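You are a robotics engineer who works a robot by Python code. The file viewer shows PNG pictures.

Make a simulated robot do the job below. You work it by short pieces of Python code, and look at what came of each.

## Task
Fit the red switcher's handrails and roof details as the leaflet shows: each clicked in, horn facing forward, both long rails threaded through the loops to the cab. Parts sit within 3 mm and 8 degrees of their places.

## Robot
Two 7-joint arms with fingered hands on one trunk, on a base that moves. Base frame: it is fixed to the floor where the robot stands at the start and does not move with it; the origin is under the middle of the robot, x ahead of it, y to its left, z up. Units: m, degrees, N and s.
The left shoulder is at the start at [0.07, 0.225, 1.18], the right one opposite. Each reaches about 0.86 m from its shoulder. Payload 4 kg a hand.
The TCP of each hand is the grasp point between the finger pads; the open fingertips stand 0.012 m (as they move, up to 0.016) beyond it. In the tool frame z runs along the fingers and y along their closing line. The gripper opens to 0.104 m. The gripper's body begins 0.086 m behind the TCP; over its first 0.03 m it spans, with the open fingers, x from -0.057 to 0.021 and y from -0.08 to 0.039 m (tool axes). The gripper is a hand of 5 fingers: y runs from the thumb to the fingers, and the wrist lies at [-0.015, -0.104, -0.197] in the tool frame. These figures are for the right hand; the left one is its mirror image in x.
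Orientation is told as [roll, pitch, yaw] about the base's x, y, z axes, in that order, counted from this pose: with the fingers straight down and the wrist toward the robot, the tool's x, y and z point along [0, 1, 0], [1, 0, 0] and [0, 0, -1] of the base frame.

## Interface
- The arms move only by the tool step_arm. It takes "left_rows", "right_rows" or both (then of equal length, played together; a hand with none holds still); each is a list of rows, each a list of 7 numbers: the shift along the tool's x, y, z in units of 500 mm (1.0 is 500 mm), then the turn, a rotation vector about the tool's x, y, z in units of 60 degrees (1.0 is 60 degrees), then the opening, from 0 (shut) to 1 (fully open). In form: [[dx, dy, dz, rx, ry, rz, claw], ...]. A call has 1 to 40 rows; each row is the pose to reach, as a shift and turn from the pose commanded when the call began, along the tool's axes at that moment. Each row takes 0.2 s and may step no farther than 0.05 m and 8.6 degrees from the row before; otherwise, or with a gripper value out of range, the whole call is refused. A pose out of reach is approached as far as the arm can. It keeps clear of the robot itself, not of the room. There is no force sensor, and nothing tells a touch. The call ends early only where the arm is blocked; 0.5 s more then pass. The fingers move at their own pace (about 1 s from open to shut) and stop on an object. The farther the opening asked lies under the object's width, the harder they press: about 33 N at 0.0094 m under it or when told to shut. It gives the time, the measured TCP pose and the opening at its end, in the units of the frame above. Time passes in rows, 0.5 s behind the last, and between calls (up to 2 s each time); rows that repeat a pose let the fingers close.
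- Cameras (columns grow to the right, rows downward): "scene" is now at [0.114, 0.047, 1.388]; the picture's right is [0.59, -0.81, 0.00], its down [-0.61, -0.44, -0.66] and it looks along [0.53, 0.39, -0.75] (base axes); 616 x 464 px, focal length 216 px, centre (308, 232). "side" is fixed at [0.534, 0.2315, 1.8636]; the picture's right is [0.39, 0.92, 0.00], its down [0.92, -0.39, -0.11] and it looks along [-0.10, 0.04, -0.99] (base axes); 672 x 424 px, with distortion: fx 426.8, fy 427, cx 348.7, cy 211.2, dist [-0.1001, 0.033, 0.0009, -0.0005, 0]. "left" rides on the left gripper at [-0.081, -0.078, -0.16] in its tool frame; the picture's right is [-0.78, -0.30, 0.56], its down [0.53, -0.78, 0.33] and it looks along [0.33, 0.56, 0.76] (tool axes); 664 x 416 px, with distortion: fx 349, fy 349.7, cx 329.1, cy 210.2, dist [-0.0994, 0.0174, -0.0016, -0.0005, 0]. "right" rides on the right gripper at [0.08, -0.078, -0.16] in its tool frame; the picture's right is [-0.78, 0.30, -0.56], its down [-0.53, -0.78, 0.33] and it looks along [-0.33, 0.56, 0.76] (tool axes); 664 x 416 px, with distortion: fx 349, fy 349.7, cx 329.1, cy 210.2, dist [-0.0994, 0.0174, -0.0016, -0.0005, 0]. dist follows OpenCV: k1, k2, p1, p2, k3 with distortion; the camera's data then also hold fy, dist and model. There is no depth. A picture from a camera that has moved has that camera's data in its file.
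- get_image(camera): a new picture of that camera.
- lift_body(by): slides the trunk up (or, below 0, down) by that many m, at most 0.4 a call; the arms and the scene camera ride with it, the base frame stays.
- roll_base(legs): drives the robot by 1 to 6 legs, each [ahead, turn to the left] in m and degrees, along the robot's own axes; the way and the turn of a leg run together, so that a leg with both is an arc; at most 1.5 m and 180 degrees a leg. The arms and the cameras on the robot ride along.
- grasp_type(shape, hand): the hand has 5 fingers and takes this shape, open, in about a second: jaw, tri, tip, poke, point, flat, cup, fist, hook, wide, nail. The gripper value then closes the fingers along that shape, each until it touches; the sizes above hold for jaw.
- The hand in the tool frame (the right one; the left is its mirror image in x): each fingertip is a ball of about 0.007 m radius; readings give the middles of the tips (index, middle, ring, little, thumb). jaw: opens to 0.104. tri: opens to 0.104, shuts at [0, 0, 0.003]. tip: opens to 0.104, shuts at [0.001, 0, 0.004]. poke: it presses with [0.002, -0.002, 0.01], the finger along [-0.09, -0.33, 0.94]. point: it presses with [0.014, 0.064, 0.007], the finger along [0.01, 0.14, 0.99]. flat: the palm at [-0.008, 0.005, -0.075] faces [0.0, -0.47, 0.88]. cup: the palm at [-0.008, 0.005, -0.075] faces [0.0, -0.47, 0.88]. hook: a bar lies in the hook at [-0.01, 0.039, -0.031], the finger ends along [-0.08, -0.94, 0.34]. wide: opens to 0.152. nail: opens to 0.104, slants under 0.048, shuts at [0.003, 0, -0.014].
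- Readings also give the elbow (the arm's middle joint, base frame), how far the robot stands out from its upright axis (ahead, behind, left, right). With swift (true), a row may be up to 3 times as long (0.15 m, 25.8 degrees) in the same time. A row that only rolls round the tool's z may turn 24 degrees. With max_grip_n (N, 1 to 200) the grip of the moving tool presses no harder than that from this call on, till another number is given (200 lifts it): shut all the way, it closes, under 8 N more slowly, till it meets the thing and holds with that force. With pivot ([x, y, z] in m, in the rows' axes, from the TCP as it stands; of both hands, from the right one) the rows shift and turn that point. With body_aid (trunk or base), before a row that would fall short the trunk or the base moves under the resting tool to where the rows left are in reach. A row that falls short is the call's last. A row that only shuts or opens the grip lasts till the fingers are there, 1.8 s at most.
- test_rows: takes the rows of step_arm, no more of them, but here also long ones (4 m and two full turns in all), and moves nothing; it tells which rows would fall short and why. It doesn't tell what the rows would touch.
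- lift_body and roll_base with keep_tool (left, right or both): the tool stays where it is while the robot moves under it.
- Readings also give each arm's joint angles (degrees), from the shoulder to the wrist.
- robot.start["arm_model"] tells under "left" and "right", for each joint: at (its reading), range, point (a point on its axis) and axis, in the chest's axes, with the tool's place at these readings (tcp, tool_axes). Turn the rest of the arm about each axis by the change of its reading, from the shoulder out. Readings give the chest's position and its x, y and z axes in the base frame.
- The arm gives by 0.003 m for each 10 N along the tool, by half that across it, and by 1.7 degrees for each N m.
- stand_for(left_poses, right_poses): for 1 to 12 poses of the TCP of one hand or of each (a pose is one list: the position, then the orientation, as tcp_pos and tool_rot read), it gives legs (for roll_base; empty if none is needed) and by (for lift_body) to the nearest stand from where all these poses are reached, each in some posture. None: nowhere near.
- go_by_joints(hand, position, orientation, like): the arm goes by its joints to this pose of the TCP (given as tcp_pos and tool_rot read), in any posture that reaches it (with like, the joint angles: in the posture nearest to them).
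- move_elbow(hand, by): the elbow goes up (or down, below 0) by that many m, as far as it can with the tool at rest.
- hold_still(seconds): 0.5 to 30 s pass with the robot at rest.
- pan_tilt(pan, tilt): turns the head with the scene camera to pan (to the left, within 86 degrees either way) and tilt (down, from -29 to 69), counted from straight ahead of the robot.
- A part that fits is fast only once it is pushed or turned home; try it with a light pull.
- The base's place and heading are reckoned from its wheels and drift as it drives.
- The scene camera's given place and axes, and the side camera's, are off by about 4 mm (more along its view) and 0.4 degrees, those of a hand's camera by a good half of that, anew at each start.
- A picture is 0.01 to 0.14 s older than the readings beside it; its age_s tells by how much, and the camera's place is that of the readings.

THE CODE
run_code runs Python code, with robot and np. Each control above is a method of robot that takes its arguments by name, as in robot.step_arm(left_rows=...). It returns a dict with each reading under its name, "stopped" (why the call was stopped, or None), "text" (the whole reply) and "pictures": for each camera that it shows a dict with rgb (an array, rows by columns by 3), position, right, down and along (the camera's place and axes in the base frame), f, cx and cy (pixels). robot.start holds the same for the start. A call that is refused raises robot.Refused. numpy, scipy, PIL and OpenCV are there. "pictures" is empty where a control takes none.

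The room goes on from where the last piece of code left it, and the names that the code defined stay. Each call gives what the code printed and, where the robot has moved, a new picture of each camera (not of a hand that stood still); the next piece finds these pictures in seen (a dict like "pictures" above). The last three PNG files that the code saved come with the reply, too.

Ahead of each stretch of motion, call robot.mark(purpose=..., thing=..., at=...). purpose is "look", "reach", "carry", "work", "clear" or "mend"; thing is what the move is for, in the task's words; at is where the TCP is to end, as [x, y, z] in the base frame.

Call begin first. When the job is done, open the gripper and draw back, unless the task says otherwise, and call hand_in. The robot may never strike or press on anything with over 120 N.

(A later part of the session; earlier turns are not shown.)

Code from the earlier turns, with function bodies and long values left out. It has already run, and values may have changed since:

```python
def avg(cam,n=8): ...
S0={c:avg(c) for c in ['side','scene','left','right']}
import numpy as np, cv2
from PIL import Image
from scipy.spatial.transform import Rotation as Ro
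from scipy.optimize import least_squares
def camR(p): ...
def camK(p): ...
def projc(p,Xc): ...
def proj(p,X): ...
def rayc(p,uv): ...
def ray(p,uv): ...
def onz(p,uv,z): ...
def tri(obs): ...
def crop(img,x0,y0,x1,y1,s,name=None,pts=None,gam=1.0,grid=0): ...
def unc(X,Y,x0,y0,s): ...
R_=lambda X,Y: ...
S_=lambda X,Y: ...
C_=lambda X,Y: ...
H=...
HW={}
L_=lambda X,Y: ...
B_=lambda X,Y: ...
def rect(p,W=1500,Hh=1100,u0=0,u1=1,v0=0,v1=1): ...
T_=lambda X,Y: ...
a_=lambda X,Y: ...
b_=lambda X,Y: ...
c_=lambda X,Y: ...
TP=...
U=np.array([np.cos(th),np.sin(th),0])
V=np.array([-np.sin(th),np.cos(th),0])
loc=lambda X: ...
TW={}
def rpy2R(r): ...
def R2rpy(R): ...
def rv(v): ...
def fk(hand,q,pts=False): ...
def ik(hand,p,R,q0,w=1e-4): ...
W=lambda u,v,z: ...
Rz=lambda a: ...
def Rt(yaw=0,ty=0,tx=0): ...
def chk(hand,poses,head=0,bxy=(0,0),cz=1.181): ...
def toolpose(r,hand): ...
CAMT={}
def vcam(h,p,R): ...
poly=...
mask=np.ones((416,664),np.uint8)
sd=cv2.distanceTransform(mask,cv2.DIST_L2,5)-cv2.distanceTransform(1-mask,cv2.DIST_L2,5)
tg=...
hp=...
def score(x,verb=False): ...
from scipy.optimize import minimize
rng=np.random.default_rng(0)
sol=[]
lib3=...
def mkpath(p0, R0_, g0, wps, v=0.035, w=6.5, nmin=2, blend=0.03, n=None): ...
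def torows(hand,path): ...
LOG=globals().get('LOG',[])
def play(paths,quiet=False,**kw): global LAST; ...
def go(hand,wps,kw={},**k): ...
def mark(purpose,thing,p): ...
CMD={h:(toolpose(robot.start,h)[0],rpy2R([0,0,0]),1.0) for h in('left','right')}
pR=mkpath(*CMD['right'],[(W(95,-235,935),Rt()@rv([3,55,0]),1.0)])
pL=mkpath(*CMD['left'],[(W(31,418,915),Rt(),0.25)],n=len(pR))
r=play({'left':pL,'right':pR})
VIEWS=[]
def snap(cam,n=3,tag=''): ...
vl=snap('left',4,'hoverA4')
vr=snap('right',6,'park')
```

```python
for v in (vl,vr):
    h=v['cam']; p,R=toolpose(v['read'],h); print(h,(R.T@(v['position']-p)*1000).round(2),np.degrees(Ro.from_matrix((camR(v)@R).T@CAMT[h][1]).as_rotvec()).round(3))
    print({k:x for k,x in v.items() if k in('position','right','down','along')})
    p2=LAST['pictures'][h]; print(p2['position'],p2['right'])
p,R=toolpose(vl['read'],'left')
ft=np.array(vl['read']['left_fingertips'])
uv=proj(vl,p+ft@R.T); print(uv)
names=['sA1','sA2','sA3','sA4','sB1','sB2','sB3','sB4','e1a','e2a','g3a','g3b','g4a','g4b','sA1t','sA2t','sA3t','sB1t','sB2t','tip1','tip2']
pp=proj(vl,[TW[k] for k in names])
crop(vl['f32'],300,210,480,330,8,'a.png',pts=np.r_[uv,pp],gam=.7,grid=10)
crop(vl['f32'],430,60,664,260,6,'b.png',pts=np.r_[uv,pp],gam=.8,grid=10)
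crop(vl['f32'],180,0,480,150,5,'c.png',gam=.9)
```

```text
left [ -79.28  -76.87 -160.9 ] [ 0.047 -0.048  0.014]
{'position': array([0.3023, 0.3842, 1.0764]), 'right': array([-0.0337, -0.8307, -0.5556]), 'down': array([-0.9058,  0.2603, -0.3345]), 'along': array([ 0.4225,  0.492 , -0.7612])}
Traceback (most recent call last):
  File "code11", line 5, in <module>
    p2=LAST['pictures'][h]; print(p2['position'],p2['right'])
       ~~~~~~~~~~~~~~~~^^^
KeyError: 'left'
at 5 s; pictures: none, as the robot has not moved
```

```python
for v in (vl,vr):
    h=v['cam']; p,R=toolpose(v['read'],h); print(h,(R.T@(v['position']-p)*1000).round(2),np.degrees(Ro.from_matrix((camR(v)@R).T@CAMT[h][1]).as_rotvec()).round(3))
    print(v['position'],seen[h]['position'],seen[h]['right'],v['right'])
    q=v['read'][h+'_joint angles']; pf,Rf=fk(h,q); ch=np.array(v['read']['chest position']); CA=np.array(v['read']['chest axes']).T
    print('fk',((ch+CA@pf-p)*1000).round(2))
print(S0['left']['position'],robot.start['pictures']['left']['position'],S0['right']['position'],robot.start['pictures']['right']['position'])
print(open('now.json').read()[:1500])
p,R=toolpose(vl['read'],'left')
ft=np.array(vl['read']['left_fingertips'])
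uv=proj(vl,p+ft@R.T); print(uv)
names=['sA1','sA2','sA3','sA4','sB1','sB2','sB3','sB4','e1a','e2a','g3a','g3b','g4a','g4b','sA1t','sA2t','sA3t','sB1t','sB2t','tip1','tip2']
pp=proj(vl,[TW[k] for k in names])
crop(vl['f32'],300,210,480,330,8,'a.png',pts=np.r_[uv,pp],gam=.7,grid=10)
crop(vl['f32'],430,60,664,260,6,'b.png',pts=np.r_[uv,pp],gam=.8,grid=10)
crop(vl['f32'],180,0,480,150,5,'c.png',gam=.9)
```

```text
left [ -79.28  -76.87 -160.9 ] [ 0.047 -0.048  0.014]
[0.3023 0.3842 1.0764] [0.3023 0.3842 1.0764] [-0.0337 -0.8307 -0.5556] [-0.0337 -0.8307 -0.5556]
fk [-0.23 -0.19  1.36]
right [  81.3   -79.54 -161.07] [ 0.019 -0.037 -0.096]
[ 0.5818 -0.2198  1.0967] [ 0.5818 -0.2198  1.0967] [ 0.575  -0.7499 -0.3271] [ 0.575  -0.7499 -0.3271]
fk [-1.54 -0.49  1.99]
[0.2623 0.4068 1.2954] [0.2623 0.4068 1.2954] [0.2945 0.0917 1.3159] [0.2945 0.0917 1.3159]
{"scene": "pics/048_scene", "right": "pics/048_right", "left": "pics/048_left", "side": "pics/048_side"}
[[331.28519    246.58851405]
 [269.10585395 275.33159106]
 [233.59129049 291.45338526]
 [205.55272837 304.44766181]
 [354.18911467 309.86610241]]
at 5 s; pictures: a.png, b.png, c.png
```

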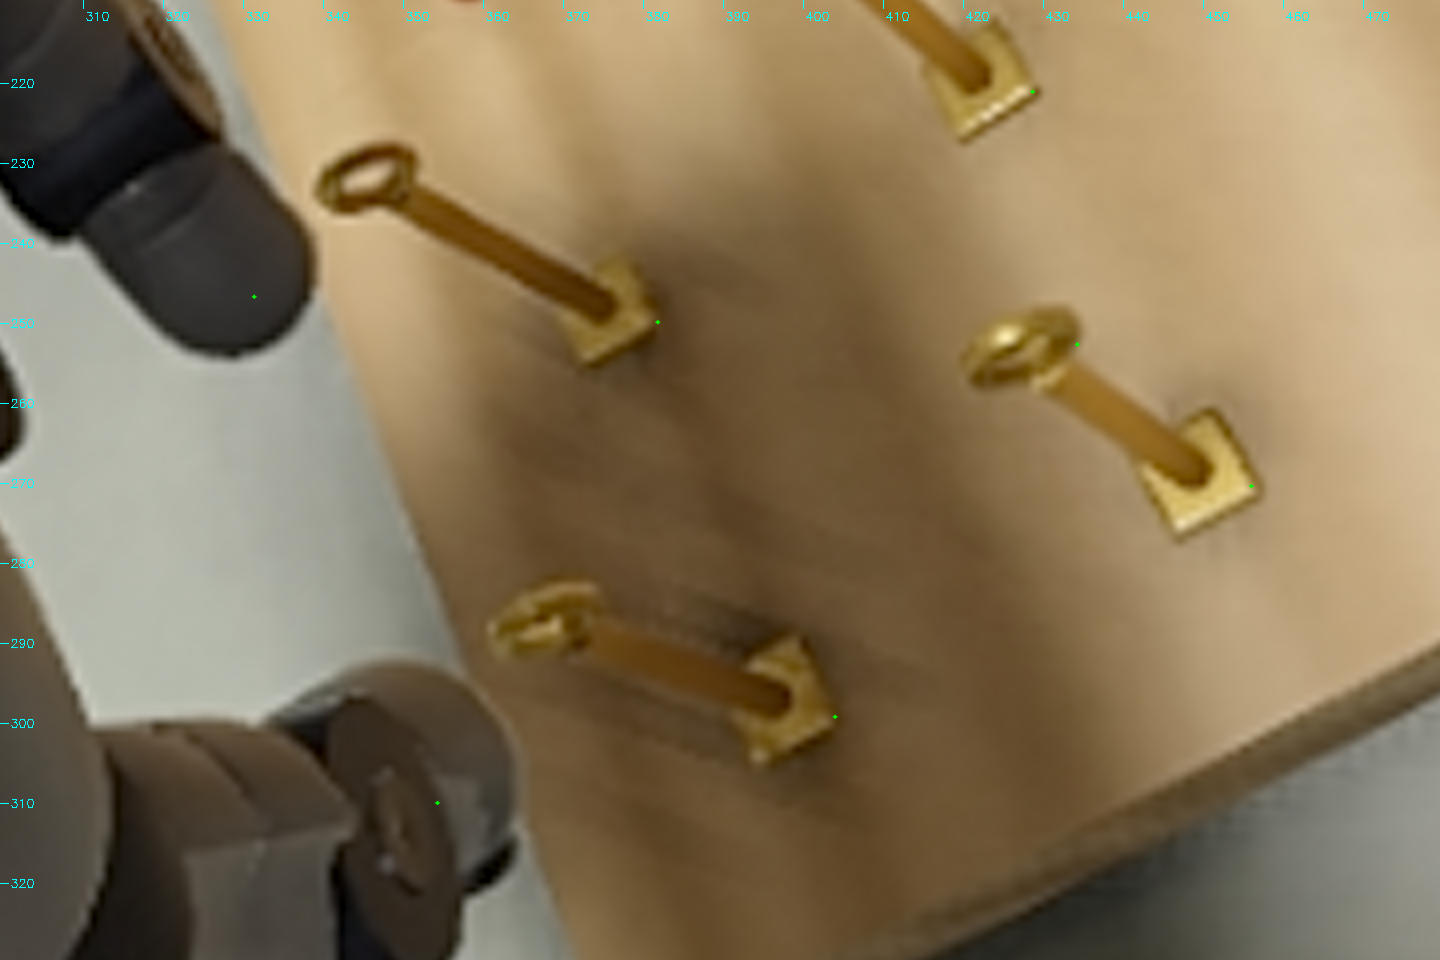

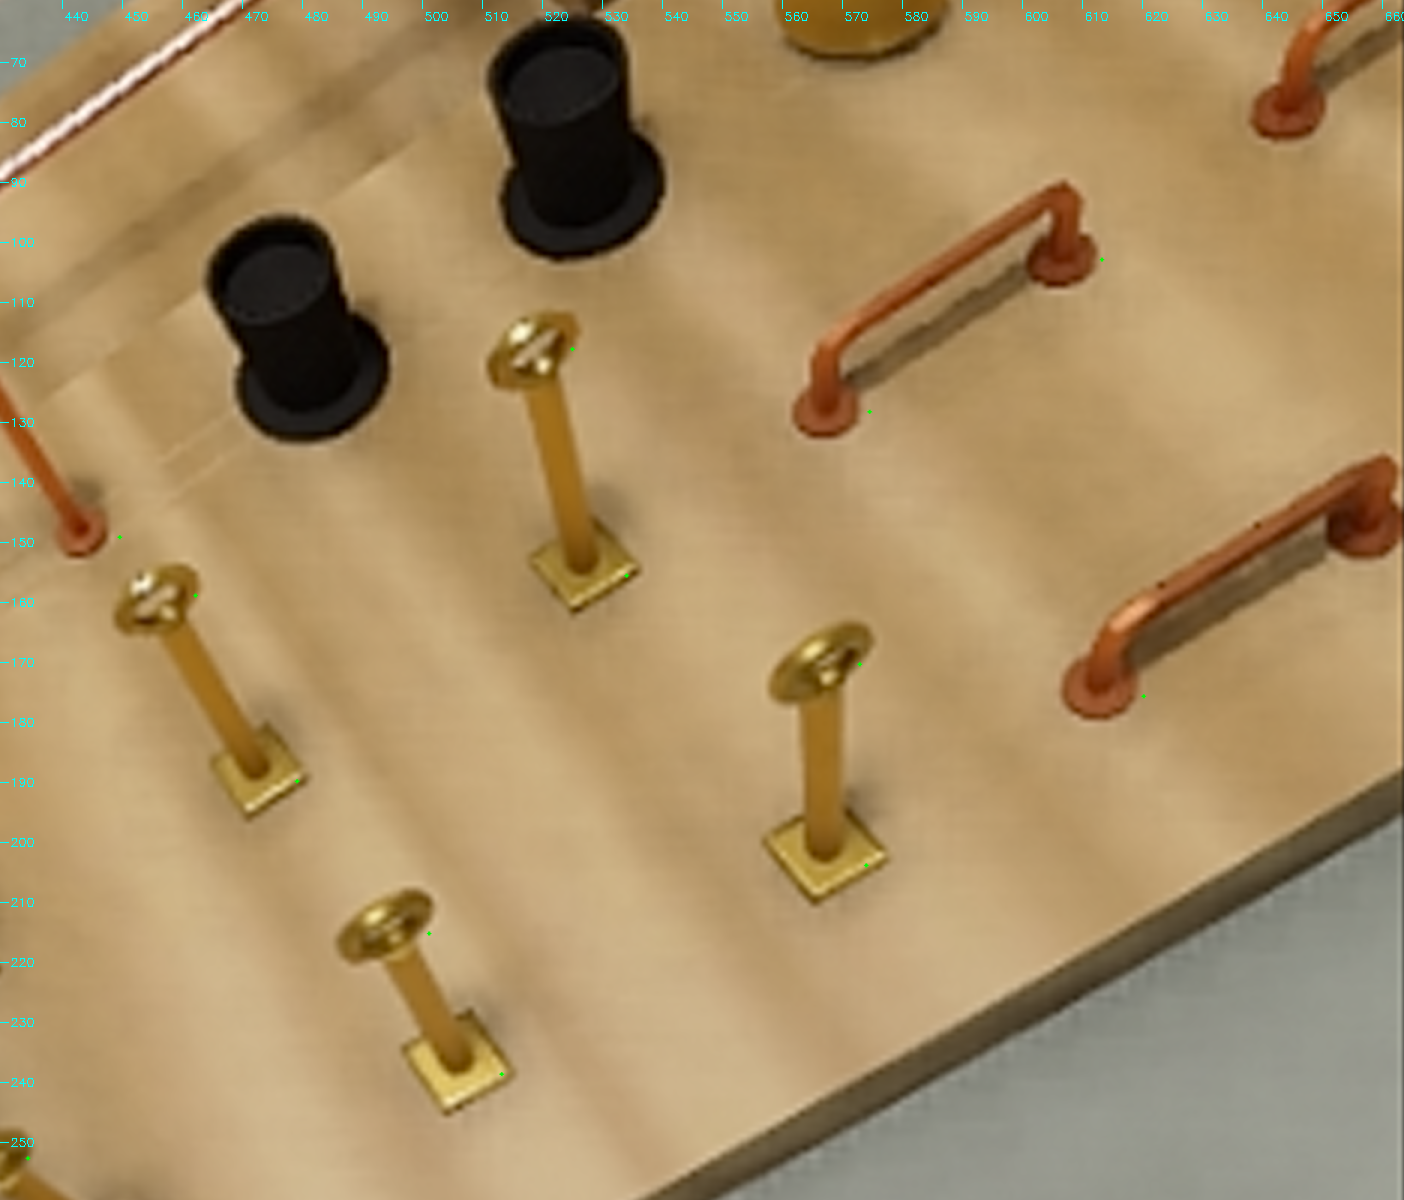

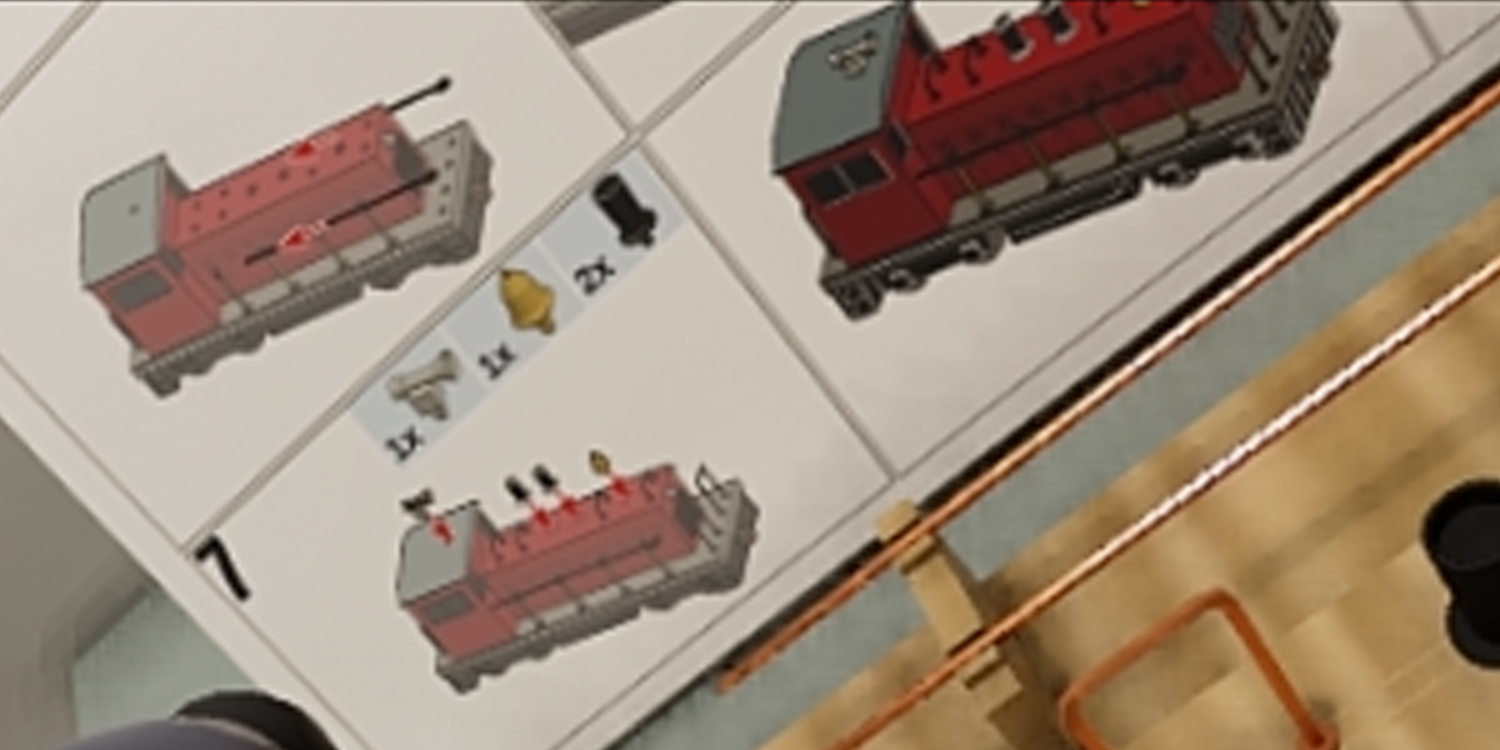

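```python
lib4=r'''
def fitsq(v,X,a,b,fitsize=False,search=0,sig=0.6,marg=1.3,ax=None,excl=None):
    # white square a, black square b (mm) on a level plane round world point X; returns pixel of its middle
    Ua,Va=(U,V) if ax is None else ax
    uv0=proj(v,X)[0]; J=np.c_[proj(v,X+Ua*1e-3)[0]-uv0,proj(v,X+Va*1e-3)[0]-uv0]; Ji=np.linalg.inv(J)
    img=v['f32']; ext=np.abs(J).sum(1)*(a/2+marg)+2
    def model(c,a,b,sg,xs,ys):
        ss=4; o=(np.arange(ss)+.5)/ss-.5
        gx,gy=np.meshgrid((xs[:,None]+o).ravel()-c[0],(ys[:,None]+o).ravel()-c[1])
        pu=Ji[0,0]*gx+Ji[0,1]*gy; pv=Ji[1,0]*gx+Ji[1,1]*gy
        eu=np.linalg.norm(Ji[0])/ss; ev=np.linalg.norm(Ji[1])/ss
        sq=lambda s:np.clip((s/2-np.abs(pu))/eu+.5,0,1)*np.clip((s/2-np.abs(pv))/ev+.5,0,1)
        f=lambda m:cv2.GaussianBlur(m,(0,0),max(abs(sg),.05)*ss).reshape(len(ys),ss,len(xs),ss).mean((1,3))
        return f(sq(a)),f(sq(b))
    def setup(c):
        xs=np.arange(max(0,int(c[0]-ext[0])),min(img.shape[1],int(c[0]+ext[0])+2)); ys=np.arange(max(0,int(c[1]-ext[1])),min(img.shape[0],int(c[1]+ext[1])+2))
        if len(xs)<4 or len(ys)<4: return None
        gx,gy=np.meshgrid(xs-c[0],ys-c[1]); m=(np.abs(Ji[0,0]*gx+Ji[0,1]*gy)<a/2+marg)&(np.abs(Ji[1,0]*gx+Ji[1,1]*gy)<a/2+marg)
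        if excl is not None: m&=~excl[np.ix_(ys,xs)]
        if m.sum()<8: return None
        return xs,ys,m,(img[np.ix_(ys,xs)][m]/255.)**1.0
    def res(x,S,full=False):
        xs,ys,m,I=S; A,B=model(x[:2],*(x[2:5] if fitsize else (a,b,sig)),xs,ys)
        D=np.c_[1-A[m],(A-B)[m],B[m]]; co=np.linalg.lstsq(D,I,rcond=None)[0]; r=(D@co-I).ravel()
        if full: return 1-(r**2).sum()/(((I-I.mean(0))**2).sum()+1e-9),co
        return r
    c=uv0.copy()
    if not(2<c[0]<img.shape[1]-3 and 2<c[1]<img.shape[0]-3): return None,0,None
    if search:
        k=int(ext.max()); xs=np.arange(-k,k+1); A,B=model(np.zeros(2),a,b,sig,xs,xs); T=(0.35*(1-A)+(A-B)).astype(np.float32)
        gx,gy=np.meshgrid(xs,xs); m=((np.abs(Ji[0,0]*gx+Ji[0,1]*gy)<a/2+marg)&(np.abs(Ji[1,0]*gx+Ji[1,1]*gy)<a/2+marg)).astype(np.float32)
        g=cv2.getRectSubPix(np.ascontiguousarray(img.mean(2)),(2*(k+search)+1,)*2,(float(round(c[0])),float(round(c[1]))))
        cc=np.nan_to_num(cv2.matchTemplate(g,T,cv2.TM_CCOEFF_NORMED,mask=m),posinf=0,neginf=0); j,i=np.unravel_index(cc.argmax(),cc.shape); c=np.round(c)+[i-search,j-search]
    for it in range(2):
        S=setup(c)
        if S is None: return None,0,None
        s=least_squares(res,np.r_[c,[a,b,sig]] if fitsize else c,args=(S,),diff_step=None,x_scale=1,max_nfev=20); c=s.x[:2]
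    q,co=res(s.x,S,True)
    if co[1].mean()<co[2].mean()+.05: q=0
    return c,q,s.x[2:]
'''
open('lib4.py','w').write(lib4); exec(lib4)
for k in ['R1','R2','R3','R4']: HW[k][2]=.884
for v,n in((vr,'vr'),(S0['right'],'r0')):
  for k in HW:
    if k=='H' or (n=='vr' and k[0]=='L'): continue
    big=k in('B','S1','S2')
    c,q,s=fitsq(v,HW[k],9 if big else 7,5 if big else 3.5,fitsize=True,search=9)
    if c is not None: print(n,k,c.round(2),(c-proj(v,HW[k])[0]).round(1),round(q,2),s.round(2))
```

```text
vr R1 [150.51 310.61] [3.7 0.6] 0.51 [7.99 4.5  0.23]
vr R2 [184.05 251.81] [3. 1.] 0.41 [7.75 4.13 0.11]
vr R3 [213.26 201.92] [2.6 1.3] 0.39 [7.88 4.63 0.47]
vr R4 [230.33 157.63] [-6.2 -0.2] 0.26 [12.71  2.76  1.29]
vr E1 [ 51.54 343.49] [ 4.  -0.1] 0.96 [6.93 3.6  0.24]
vr E2 [ 66.07 351.36] [ 3.9 -0. ] 0.96 [6.95 3.61 0.16]
vr E3 [ 85.72 361.87] [ 4.9 -0. ] 0.96 [6.99 3.58 0.29]
vr E4 [103.92 371.34] [ 4.5 -0.2] 0.97 [7.08 3.48 0.28]
vr G1a [ 21.34 275.58] [4.  0.4] 0.95 [7.1  3.52 0.27]
vr G1b [ 37.71 281.65] [4.9 0.6] 0.96 [7.18 3.5  0.26]
vr B [ 54.81 244.7 ] [4.  1.1] 0.96 [9.92 6.19 0.31]
vr G2a [ 69.94 212.76] [3.3 0.7] 0.95 [7.35 3.45 0.3 ]
vr G2b [ 87.49 214.81] [3.4 0.7] 0.94 [7.15 3.59 0.27]
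vr S1 [103.26 182.21] [2.3 0.7] 0.96 [9.92 6.39 0.33]
vr S2 [127.12 152.44] [2.5 1.2] 0.93 [9.9  6.31 0.3 ]
vr G3a [138.8  128.24] [1.6 1.1] 0.91 [7.05 4.04 0.21]
vr G3b [157.22 126.25] [2.  1.3] 0.93 [8.07 3.16 0.32]
vr G4a [156.83 107.05] [1.4 1. ] 0.96 [6.82 3.3  0.43]
vr G4b [175.18 104.35] [1.1 1.3] 0.9 [6.12 4.94 0.39]
r0 L1 [140.32 176.04] [-4.3 -0. ] 0.95 [7.74 4.42 0.31]
r0 L2 [152.3  136.45] [-4.  0.] 0.97 [7.83 4.37 0.42]
r0 L3 [163.4  101.21] [-3.5 -0.2] 0.93 [8.14 4.09 0.34]
r0 L4 [173.56  69.93] [-3.6 -0.4] 0.95 [7.39 4.57 0.37]
r0 R1 [230.69 201.79] [-2.4  0.3] 0.59 [8.96 4.16 0.44]
r0 R2 [236.8  164.68] [-2.4  0.5] 0.56 [7.88 4.77 0.45]
r0 R3 [242.64 131.37] [-2.1  0.8] 0.62 [8.24 4.17 0.02]
r0 R4 [239.68 103.74] [-10.5   3.4] 0.71 [ 7.31 -0.04  4.89]
r0 E1 [140.38 222.05] [-4.  -0.2] 0.96 [6.83 3.59 0.47]
r0 E2 [164.39 227.67] [-4.2 -0.2] 0.95 [6.84 3.68 0.49]
r0 E3 [192.14 234.1 ] [-3.8 -0.1] 0.95 [7.09 3.31 0.36]
r0 E4 [213.79 239.05] [-3.9 -0. ] 0.95 [7.3  3.35 0.21]
r0 G1a [186.97 174.84] [-3.9 -0.2] 0.95 [7.29 3.29 0.36]
r0 G1b [213.34 182.79] [-3.8  0. ] 0.93 [7.32 3.42 0.36]
r0 B [205.59 154.72] [-3.9  0.1] 0.96 [10.01  6.35  0.47]
r0 G2a [198.26 127.9 ] [-3.7 -0.2] 0.95 [7.03 3.48 0.5 ]
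r0 G2b [222.57 136.69] [-3.5 -0.2] 0.95 [7.49 3.36 0.45]
r0 S1 [215.89 109.01] [-3.5 -0.3] 0.96 [10.23  6.17  0.42]
r0 S2 [221.15  86.26] [-3.6 -0. ] 0.95 [10.08  5.93  0.36]
r0 G3a [215.11  61.53] [-3.4 -0.2] 0.96 [7.26 3.19 0.39]
r0 G3b [236.35  71.23] [-3.3  0. ] 0.95 [7.18 3.47 0.34]
r0 G4a [219.75  44.11] [-3.2 -0.2] 0.93 [7.3  3.61 0.32]
r0 G4b [240.21  53.77] [-3.3 -0.1] 0.92 [6.91 3.87 0.32]
at 5 s; pictures: none, as the robot has not moved
```

```python
tiles=[]
for k,c in (('R1',(150.5,310.6)),('R2',(184,251.8)),('R3',(213.3,201.9)),('R4',(238.3,159.3))):
    tiles.append(crop(vr['f32'],c[0]-12,c[1]-12,int(c[0]-12)+24,int(c[1]-12)+24,14,gam=.6))
Image.fromarray(np.hstack(tiles)).save('a.png')
crop(vl['f32'],315,110,465,230,9,'b.png',gam=.8,grid=10)
crop(vl['f32'],440,0,664,110,6,'c.png',gam=.8,grid=10)
```

```text
at 5 s; pictures: a.png, b.png, c.png
```

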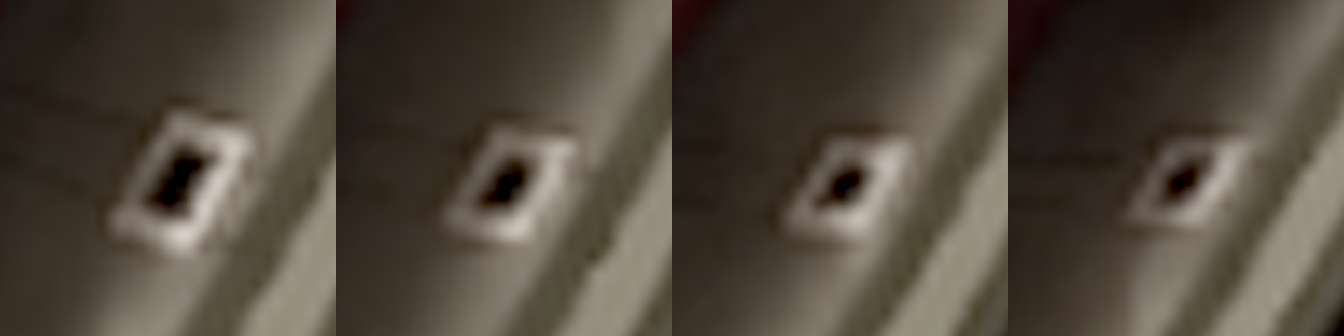

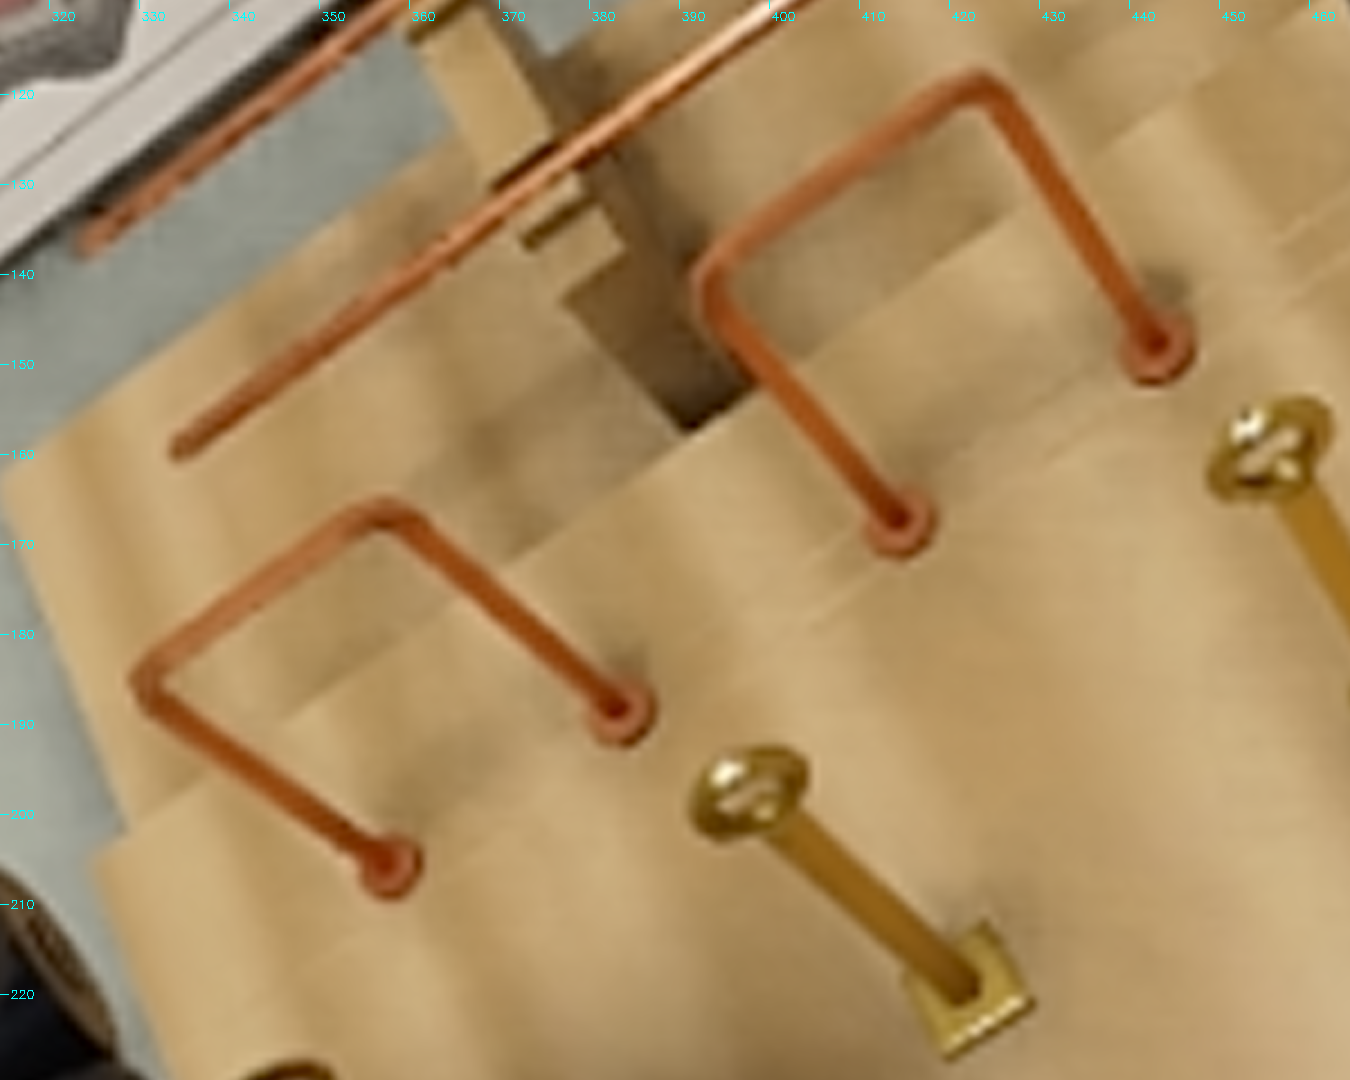

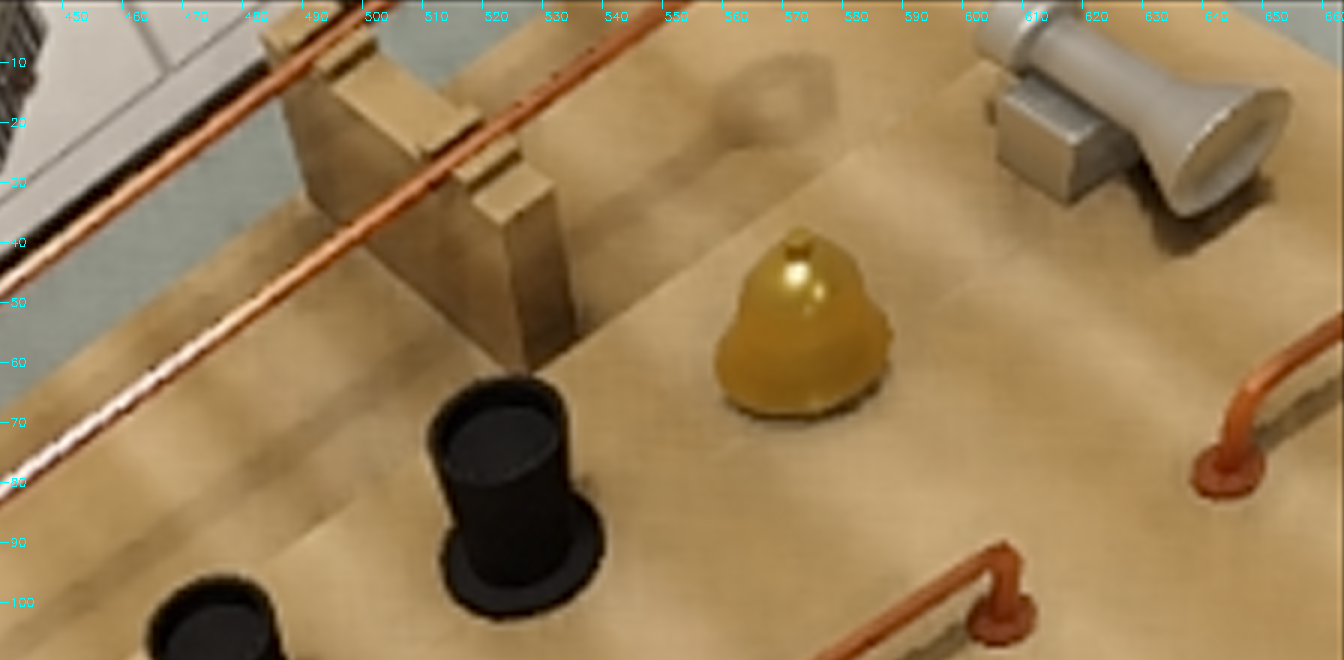

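```python
s=open('lib4.py').read()
s=s.replace("D=np.c_[1-A[m],(A-B)[m],B[m]]; co","gx,gy=np.meshgrid(xs-x[0],ys-x[1]); sh=np.exp(x[-2]*gx[m]*.1+x[-1]*gy[m]*.1)[:,None]\n        D=np.c_[1-A[m],(A-B)[m],B[m]]*sh; co")
s=s.replace("np.r_[c,[a,b,sig]] if fitsize else c,","np.r_[c,[a,b,sig],0,0] if fitsize else np.r_[c,0,0],").replace("sig=0.6","sig=0.35").replace("max_nfev=20","max_nfev=30")
open('lib4.py','w').write(s); exec(s)
SZ=lambda k:(10,6.2) if k in('B','S1','S2') else (7.8,4.3) if k[0] in 'LR' else (7,3.55)
for c in S0: S0[c]['cam']=c; S0[c]['read']={k:v for k,v in robot.start.items() if k not in('pictures','arm_model')}; S0[c]['obs']={}; S0[c]['tag']='start'
vl['obs']={}; vr['obs']={}
def seed(v,uv,z): return onz(v,uv,z)[0]
for k,o in H.items():
    for c,uv in zip(['right','side','scene'],o):
        if uv is None: continue
        if k=='H': S0[c]['obs'][k]=(np.array(uv),.4); continue
        cc,q,_=fitsq(S0[c],seed(S0[c],uv,HW[k][2]),*SZ(k),marg=1.3 if c=='right' else 3,sig=.4 if c!='side' else .6)
        ok=cc is not None and q>.75 and np.linalg.norm(cc-uv)<.7
        S0[c]['obs'][k]=(cc,.12 if c=='right' else .2) if ok else (np.array(uv),.4)
for k in HW:
    if k[0]=='L' or k=='H': continue
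    X=HW[k] if k!='R4' else seed(vr,(238.3,159.3),.884)
    cc,q,_=fitsq(vr,X,*SZ(k),search=7 if k!='R4' else 0); print(k,cc.round(2),round(q,2),end='; ')
    vr['obs'][k]=(cc,.12)
vr['obs']['H']=(np.array(unc(509,153,0,0,3)),.4)
for k,o in TP.items():
    for c,uv in zip(['side','scene','left','right'],o):
        if uv is not None and k not in('sB3t','e2at','e1bt','e1at','e2bt','bell','hornback','hornfront') and not(c=='side' and (k=='e1b' or k[-1]=='t')): S0[c]['obs'][k]=(np.array(uv),.25 if c=='left' else .45)
S0['left']['obs']['sB3t']=(np.array(c_(573,686)),.3); S0['left']['obs']['sB4t']=(np.array(c_(348,925)),.4); S0['left']['obs']['sA4t']=(np.array(c_(588,1158)),.4); S0['left']['obs']['e2b']=(np.array(c_(257,780)),.3)
A_=lambda X,Y:unc(X,Y,300,210,8); B2=lambda X,Y:unc(X,Y,430,60,6); C2=lambda X,Y:unc(X,Y,315,110,9); D2=lambda X,Y:unc(X,Y,440,0,6)
for k,uv in {'sA4':A_(778,700),'sA4t':A_(547,621),'sB4':A_(605,311),'sB4t':A_(368,178),'sA3':A_(1196,473),'sA3t':A_(1021,347),'sB3':C2(964,988),'sB3t':C2(749,793),
 'sB2':B2(259,770),'sB2t':B2(157,599),'sA2':B2(458,1061),'sA2t':B2(385,926),'sB1':B2(585,565),'sB1t':B2(533,351),'sA1':B2(826,851),'sA1t':B2(821,663),
 'g4b':B2(826,411),'g4a':B2(1062,260),'g3b':B2(1099,690),'g3a':B2(1364,528),'g2b':B2(1289,111),'st2':B2(312,386),'st1':B2(582,197),'st2t':B2(271,270),'st1t':B2(559,72),
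 'e1a':C2(1157,346),'e1b':C2(901,521),'e2a':C2(620,710),'e2b':C2(389,865),'tip1':C2(174,454),'tip2':C2(82,245)}.items(): vl['obs'][k]=(np.array(uv),.25)
TW['sA4t']=TW['sA4']+[0,0,.05];TW['sB4t']=TW['sB4']+[0,0,.05];TW['e2b']=TW['e2a']+V*.028
lib5=r'''
MG={'left':(np.array([-.0802,-.0780,-.1606]),None),'right':(np.array([.0802,-.0790,-.1606]),None)}
for h in MG: u_,s_,vt_=np.linalg.svd(CAMT[h][1]); MG[h]=(MG[h][0],u_@vt_)
def tool_est(v):
    h=v['cam']; p,R=toolpose(v['read'],h); Rc=camR(v).T@MG[h][1]
    R=Rc@Ro.from_rotvec(Ro.from_matrix(Rc.T@R).as_rotvec()*.5).as_matrix()
    return (p+v['position']-R@MG[h][0])/2,R
def mkcam(v,pos,Rwc):
    c={k:v[k] for k in('f','fy','cx','cy','dist','f32') if k in v}; c['position']=pos; c['right'],c['down'],c['along']=Rwc; return c
def truecam(v,m,d=np.zeros(6)):
    h=v['cam']
    if h in MG:
        if 'te' not in v: v['te']=tool_est(v)
        p,R=v['te']; p=p+d[:3]*1e-3; R=rv(d[3:])@R
        c=mkcam(v,p+R@(MG[h][0]+m[:3]*1e-3),rv(m[3:])@MG[h][1]@R.T); c['tp']=p; c['tR']=R; return c
    return mkcam(v,v['position']+m[:3]*1e-3,rv(m[3:])@camR(v))
def lpts(g):
    # g: u0,v0,yaw,zdeck,zhood,zcab, then places along the locomotive
    L={}
    for i in range(4):
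        L['L%d'%(i+1)]=(g[6]+g[7]*i,g[8],g[3]); L['R%d'%(i+1)]=(g[6]+g[7]*i,-g[8],g[3])
        L['G%da'%(i+1)]=(g[11+i],g[15],g[4]); L['G%db'%(i+1)]=(g[11+i],-g[15],g[4])
    L.update(E1=(0,g[9],g[3]),E2=(0,g[10],g[3]),E3=(0,-g[10],g[3]),E4=(0,-g[9],g[3]),B=(g[16],0,g[4]),S1=(g[17],0,g[4]),S2=(g[18],0,g[4]),H=(g[19],0,g[5]))
    c,s=np.cos(np.radians(g[2])),np.sin(np.radians(g[2]))
    return {k:W(g[0]+c*a-s*b,g[1]+s*a+c*b,z) for k,(a,b,z) in L.items()}
def BA(views,PT,g0,M0,verb=True,fixg=False):
    keys=[k for k in PT if sum(k in v['obs'] for v in views)>=2]; cams=['left','right','side','scene']; hv=[v for v in views if v['cam'] in MG]
    x0=np.r_[g0,np.concatenate([M0[c] for c in cams]),np.concatenate([v.get('d',np.zeros(6)) for v in hv]),np.array([PT[k] for k in keys]).ravel()*1000]
    def unp(x):
        M={c:x[20+6*i:26+6*i] for i,c in enumerate(cams)}; D=x[44:44+6*len(hv)].reshape(-1,6); P=dict(zip(keys,x[44+6*len(hv):].reshape(-1,3)/1000)); P.update(lpts(x[:20])); return M,D,P
    def f(x,rep=False):
        M,D,P=unp(x); r=[]; j=0
        for v in views:
            d=np.zeros(6)
            if v['cam'] in MG: d=D[j]; j+=1; r.append(d/np.array([.6,.6,.6,.08,.08,.08]))
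            c=truecam(v,M[v['cam']],d); ks=[k for k in v['obs'] if k in P]
            if ks:
                e=proj(c,[P[k] for k in ks])-np.array([v['obs'][k][0] for k in ks]); r.append((e/np.array([v['obs'][k][1] for k in ks])[:,None]).ravel())
                if rep and verb: print(v['cam'],v['tag'],len(ks),'rms %.2f'%np.sqrt((e**2).mean()),d.round(2),[(k,x.round(1).tolist()) for k,x in zip(ks,e) if np.abs(x).max()>.9])
            for Xt,uv,sg in v.get('tobs',[]): 
                e=proj(c,c['tp']+c['tR']@Xt)[0]-uv; r.append(e/sg)
                if rep and verb: print('   tip',e.round(1))
            if rep: v['d']=d.copy(); v['c']=c
        for c in cams: r.append(M[c]/(np.array([2,2,2,.25,.25,.25]) if c in MG else np.array([4,4,5,.4,.4,.4])))
        return np.concatenate(r)
    s=least_squares(f,x0,loss='soft_l1',f_scale=2.5,x_scale='jac',max_nfev=40); f(s.x,True); M,D,P=unp(s.x)
    try: sd=np.sqrt(np.diag(np.linalg.inv(s.jac.T@s.jac)))
    except Exception: sd=s.x*0
    if verb:
        for i,c in enumerate(cams): print(c,M[c].round(2),'+-',sd[20+6*i:26+6*i].round(2))
        print('g',s.x[:20].round(2).tolist(),'+-',sd[:6].round(2))
    return s.x[:20],M,P
'''
open('lib5.py','w').write(lib5); exec(lib5)
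g=np.array([0,0,0,884,957,992,58,60,58,45,17,40,103.5,213,247,15,72,139.6,177,295.])
M={c:np.zeros(6) for c in S0}
vl['tobs']=[(ft[0],np.array([327.8,243.3]),1.0),(ft[4],np.array([350,306.5]),2.0)]
BV=[S0[c] for c in S0]+[vl,vr]
g,M,PW=BA(BV,TW,g,M)
for k in PW:
    if k in TW: print(k,(loc(PW[k])*1000).round(1))
```

```text
R1 [150.31 310.51] 0.96; R2 [183.8  251.74] 0.97; R3 [212.89 201.83] 0.97; R4 [238.08 159.5 ] 0.94; E1 [ 51.53 343.5 ] 0.95; E2 [ 66.07 351.35] 0.95; E3 [ 85.72 361.86] 0.96; E4 [103.93 371.33] 0.97; G1a [ 21.33 275.59] 0.95; G1b [ 37.7  281.64] 0.96; B [ 54.8 244.7] 0.96; G2a [ 69.92 212.76] 0.94; G2b [ 87.5 214.8] 0.94; S1 [103.28 182.21] 0.96; S2 [127.12 152.42] 0.94; G3a [138.77 128.2 ] 0.89; G3b [157.28 126.25] 0.92; G4a [156.8  107.04] 0.94; G4b [175.16 104.28] 0.92; side start 52 rms 0.16 [0. 0. 0. 0. 0. 0.] []
scene start 55 rms 0.24 [0. 0. 0. 0. 0. 0.] []
left start 40 rms 0.20 [ 0.26  0.05 -0.05  0.07  0.01 -0.05] [('st2', [-0.2, 1.1])]
right start 32 rms 0.06 [ 0.34 -0.09 -0.11 -0.06 -0.    0.02] []
left hoverA4 31 rms 0.10 [-0.43  0.06 -0.08 -0.08 -0.02  0.05] []
   tip [ 0.  -0.2]
   tip [ 0.6 -0.2]
right park 20 rms 0.03 [-0.17 -0.11  0.22  0.02  0.03 -0.02] []
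left [ 0.77 -0.18  1.83  0.15 -0.17 -0.04] +- [0.83 0.77 0.94 0.15 0.15 0.13]
right [ 0.67  1.45 -0.57  0.04 -0.28  0.03] +- [0.87 1.17 1.15 0.07 0.08 0.09]
side [ 0.1   0.6   2.17  0.09 -0.21  0.07] +- [2.1  1.86 1.97 0.11 0.11 0.11]
scene [-0.28  3.15 -0.71 -0.03  0.34 -0.26] +- [1.49 1.69 1.64 0.13 0.13 0.1 ]
g [3.43, 1.5, -0.09, 879.21, 953.26, 989.39, 58.07, 60.14, 59.04, 45.11, 17.03, 40.1, 104.27, 214.51, 248.62, 15.03, 72.22, 140.42, 178.5, 296.76] +- [0.98 0.79 0.09 0.82 0.77 0.85]
sA1 [ 31.9 287.  820.6]
sA2 [ 32.1 332.1 821.4]
sA3 [ 32.1 377.3 821.5]
sA4 [ 31.9 422.1 822.6]
sB1 [ 76.6 287.1 822.2]
sB2 [ 77.1 332.1 821.5]
sB3 [ 76.8 377.2 822.8]
sB4 [ 76.8 422.2 822.5]
sA1t [ 31.3 287.5 871.5]
sA2t [ 31.4 332.2 871.3]
sA3t [ 31.3 376.9 872.2]
sB1t [ 76.7 287.3 870.2]
sB2t [ 76.8 332.1 870.4]
sB3t [ 76.8 377.2 870.2]
e1a [121.9 333.1 822.2]
e1b [121.5 361.  822.6]
e2a [122.2 393.2 821.8]
g1a [ 31.6 166.2 820. ]
g1b [ 32.  196.7 820.5]
g2a [ 77.4 166.4 820.6]
g2b [ 76.9 196.7 821.2]
g3a [ 32.  224.7 820.5]
g3b [ 31.9 254.8 820.4]
g4a [ 77.5 224.5 820. ]
g4b [ 77.6 254.6 820.1]
st1 [123.  256.6 819.5]
st2 [122.9 297.2 818.5]
st1t [120.7 257.5 847.6]
st2t [120.8 297.3 848. ]
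ring1 [164.7 190.9 841.5]
ring2 [197.4 190.9 841.4]
tip1 [164.8 417.1 842.9]
tip2 [197.1 417.1 842.9]
trayFR [  9.3 151.3 816.6]
trayFL [  8.4 450.2 821.7]
trayBR [212.2 151.2 805.3]
trayBL [212.4 451.6 806.3]
sA4t [ 32.2 422.2 869.9]
sB4t [ 77.4 422.5 869.4]
e2b [121.7 421.  822.5]
at 5 s; pictures: none, as the robot has not moved
```

```python
c=vl['c']; print('true tool',(loc(c['tp'])*1000).round(2),'cmd',(loc(CMD['left'][0])*1000).round(2),np.degrees(Ro.from_matrix(c['tR']@CMD['left'][1].T).as_rotvec()).round(2))
for ty in(0,15):
    q=LAST['left_joint angles']
    for n,p in {'A4':W(32,422,864),'A1':W(32,287,864),'mid':W(40,150,1030),'R1':W(61,-58,923),'R4':W(242,-58,923),'L4':W(242,60,923)}.items():
        qq,e,mg=ik('left',p-[0,0,1.181],Rt(0,ty),q); print(ty,n,qq.round(0),round(e,4),round(mg)); q=qq
path=mkpath(*CMD['left'],[(W(32,422,864),Rt(0,15),.25),(W(32,422,930),Rt(0,15),.25),(W(60,150,1040),Rt(0,15),.25),(W(242,-58,1040),Rt(0,15),.25),(W(242,-58,923),Rt(0,15),.25)],v=.045)
print(len(path),robot.test_rows(left_rows=torows('left',path))['text'])
```

```text
true tool [ 31.3  418.71 915.53] cmd [ 31. 418. 915.] [-0.17 -0.13 -0.21]
0 A4 [ 34. 110. -74. 127.  30. -31.  82.] 0.0 17
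0 A1 [ 17.  89. -45. 136.  29. -63.  85.] 0.0001 8
0 mid [106.  62. -98. 136.  63. -91.  93.] 0.0001 8
0 R1 [  93.   21. -104.  106.   53.  -88.  109.] 0.0 27
0 R4 [ 81.  18. -85.  68.  46. -76.  74.] 0.0 39
0 L4 [ 78.  37. -83.  86.  46. -75.  71.] 0.0 40
15 A4 [ 25. 105. -62. 131.  25. -53.  80.] 0.0 13
15 A1 [ 45.  78. -71. 137.  26. -86.  78.] 0.0001 7
15 mid [ 118.   48. -112.  132.   69.  -96.   94.] 0.0001 12
15 R1 [ 100.    9. -112.   97.   65.  -92.  104.] 0.0 23
15 R4 [ 84.   8. -91.  57.  46. -84.  66.] 0.0 31
15 L4 [ 85.  29. -94.  79.  47. -84.  69.] 0.0 31
25 every row is in reach
left fingertips at the last pose, as now bent (base frame): [[0.721, 0.108, 0.919], [0.7, 0.096, 0.971], [0.693, 0.108, 0.983], [0.689, 0.117, 0.992], [0.682, 0.095, 0.92]]
at 5 s; pictures: scene, side
```

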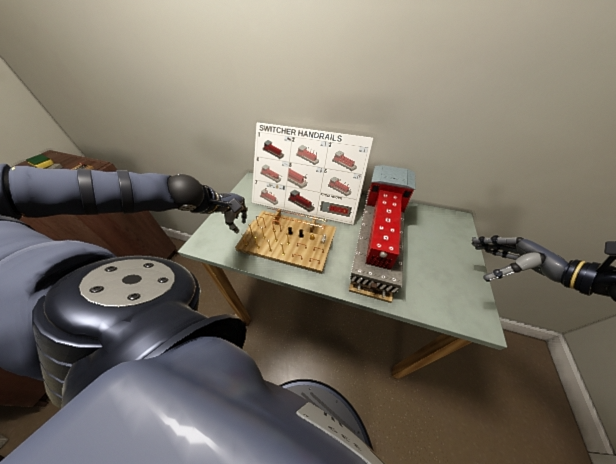

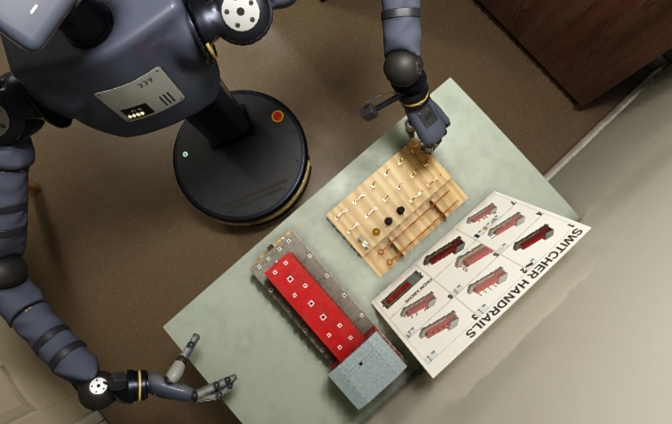

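```python
PIN=np.array([-.0003,0,.0033])
def at(X,R): return X-R@PIN
Rg=Rt(-0.09,15)
Xg=W(32.0-.3,422.1-.5,861)
mark('reach','first handrail stanchion',at(Xg,Rg))
r=go('left',[(at(Xg+[0,0,.025],Rg),Rg,.16),(at(Xg,Rg),Rg,.15)],v=.015,w=4,blend=.015)
v1=snap('left',4,'pregraspA4'); print(r['left_fingertips'])
c=truecam(v1,M['left'])
ft=np.array(r['left_fingertips'])
pp=proj(c,[PW[k] for k in PW if k in TW]+[c['tp']+c['tR']@x for x in (ft[0],ft[4],PIN)])
crop(v1['f32'],290,200,450,340,8,'a.png',pts=pp,gam=.7,grid=10)
```

```text
left t 7.2 uvz [ 32.  421.2 864. ] err [ 0.3  0.2 -0.3] [-0.1   0.1  -0.06] w 0.0146 q [55, 103, -88, 132, 27, -56, 72]
[[-0.001, 0.0136, 0.0039], [0.0101, -0.0044, -0.0465], [0.0251, -0.0066, -0.0549], [0.0357, -0.0081, -0.0625], [0.0001, -0.0158, 0.0037]]
at 7 s; pictures: scene, left, side, a.png
```

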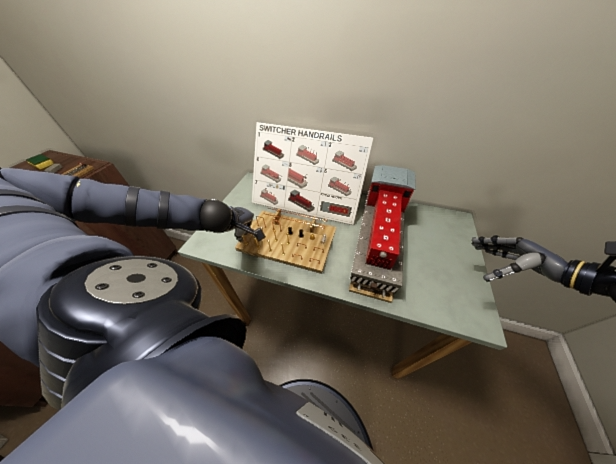

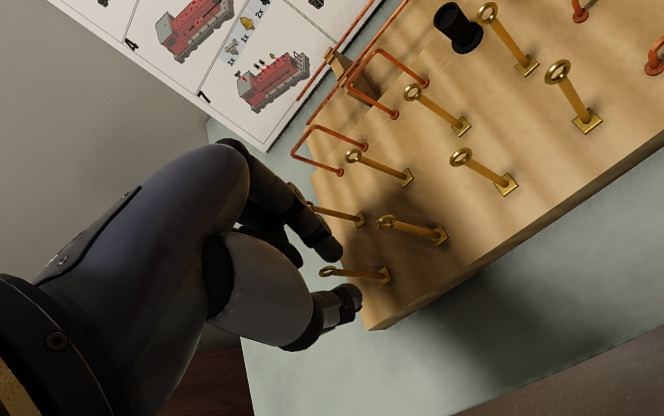

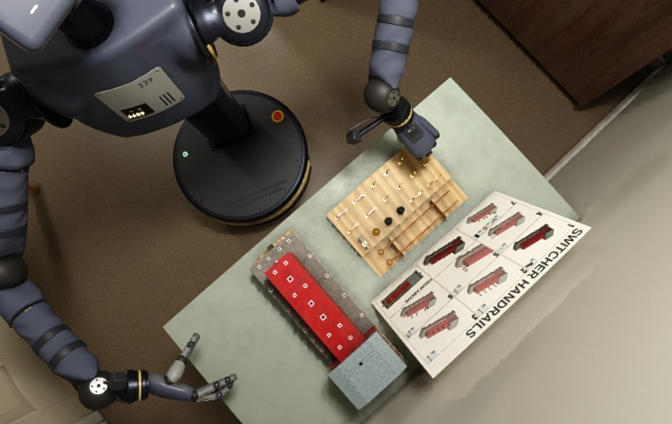

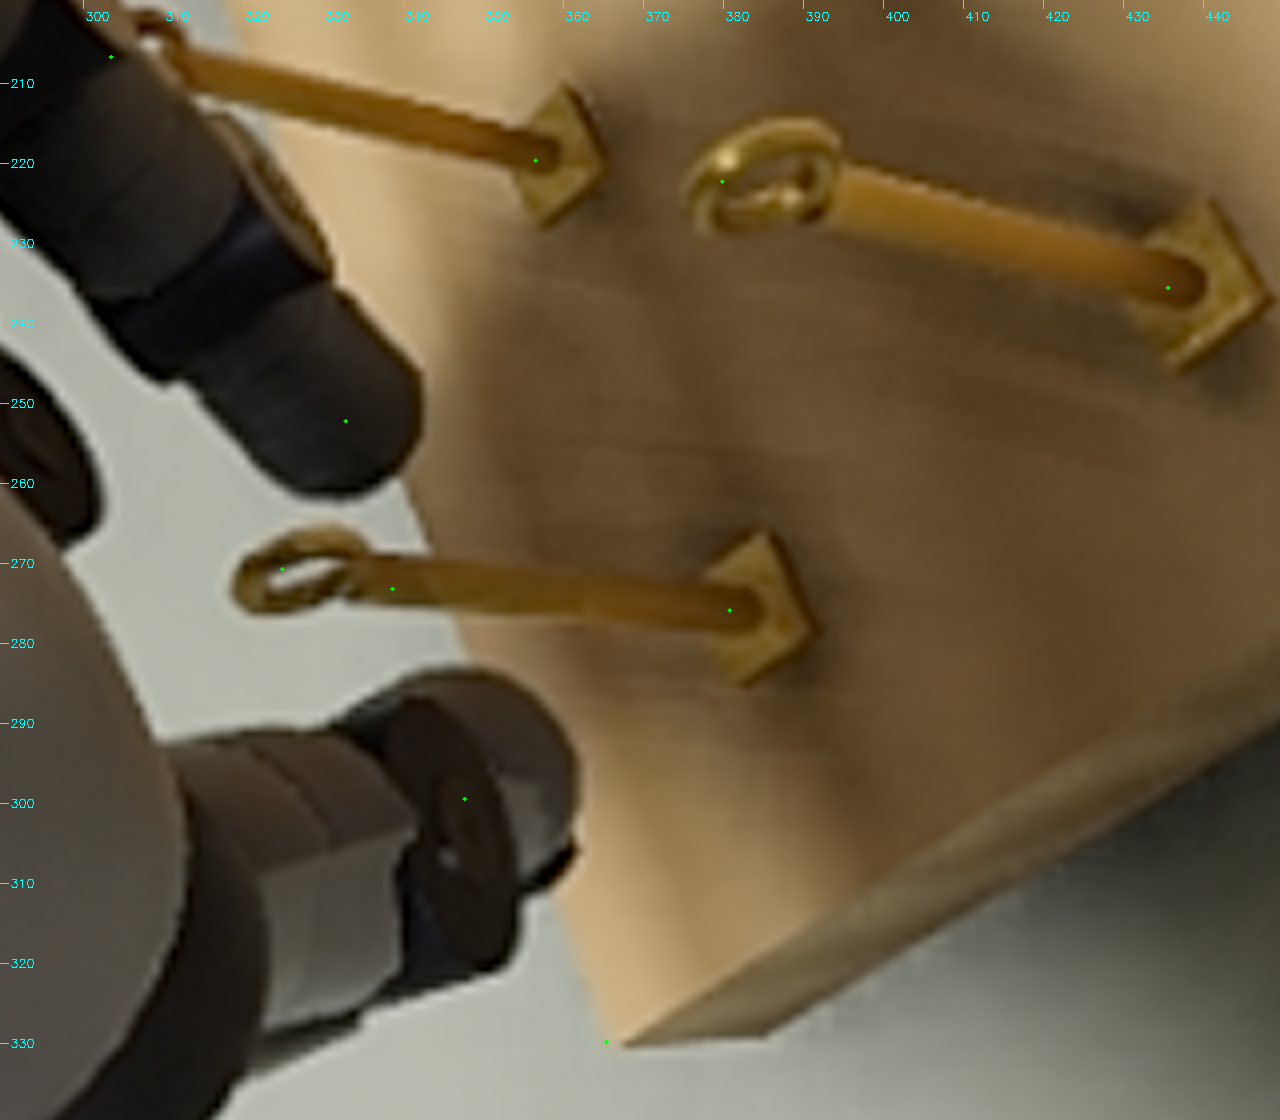

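```python
pp=proj(c,[PW[k] for k in PW if k in TW])
crop(v1['f32'],280,70,480,200,7,'a.png',pts=pp,gam=.8,grid=10)
crop(v1['f32'],420,0,664,210,6,'b.png',pts=pp,gam=.8,grid=10)
```

```text
at 7 s; pictures: a.png, b.png
```

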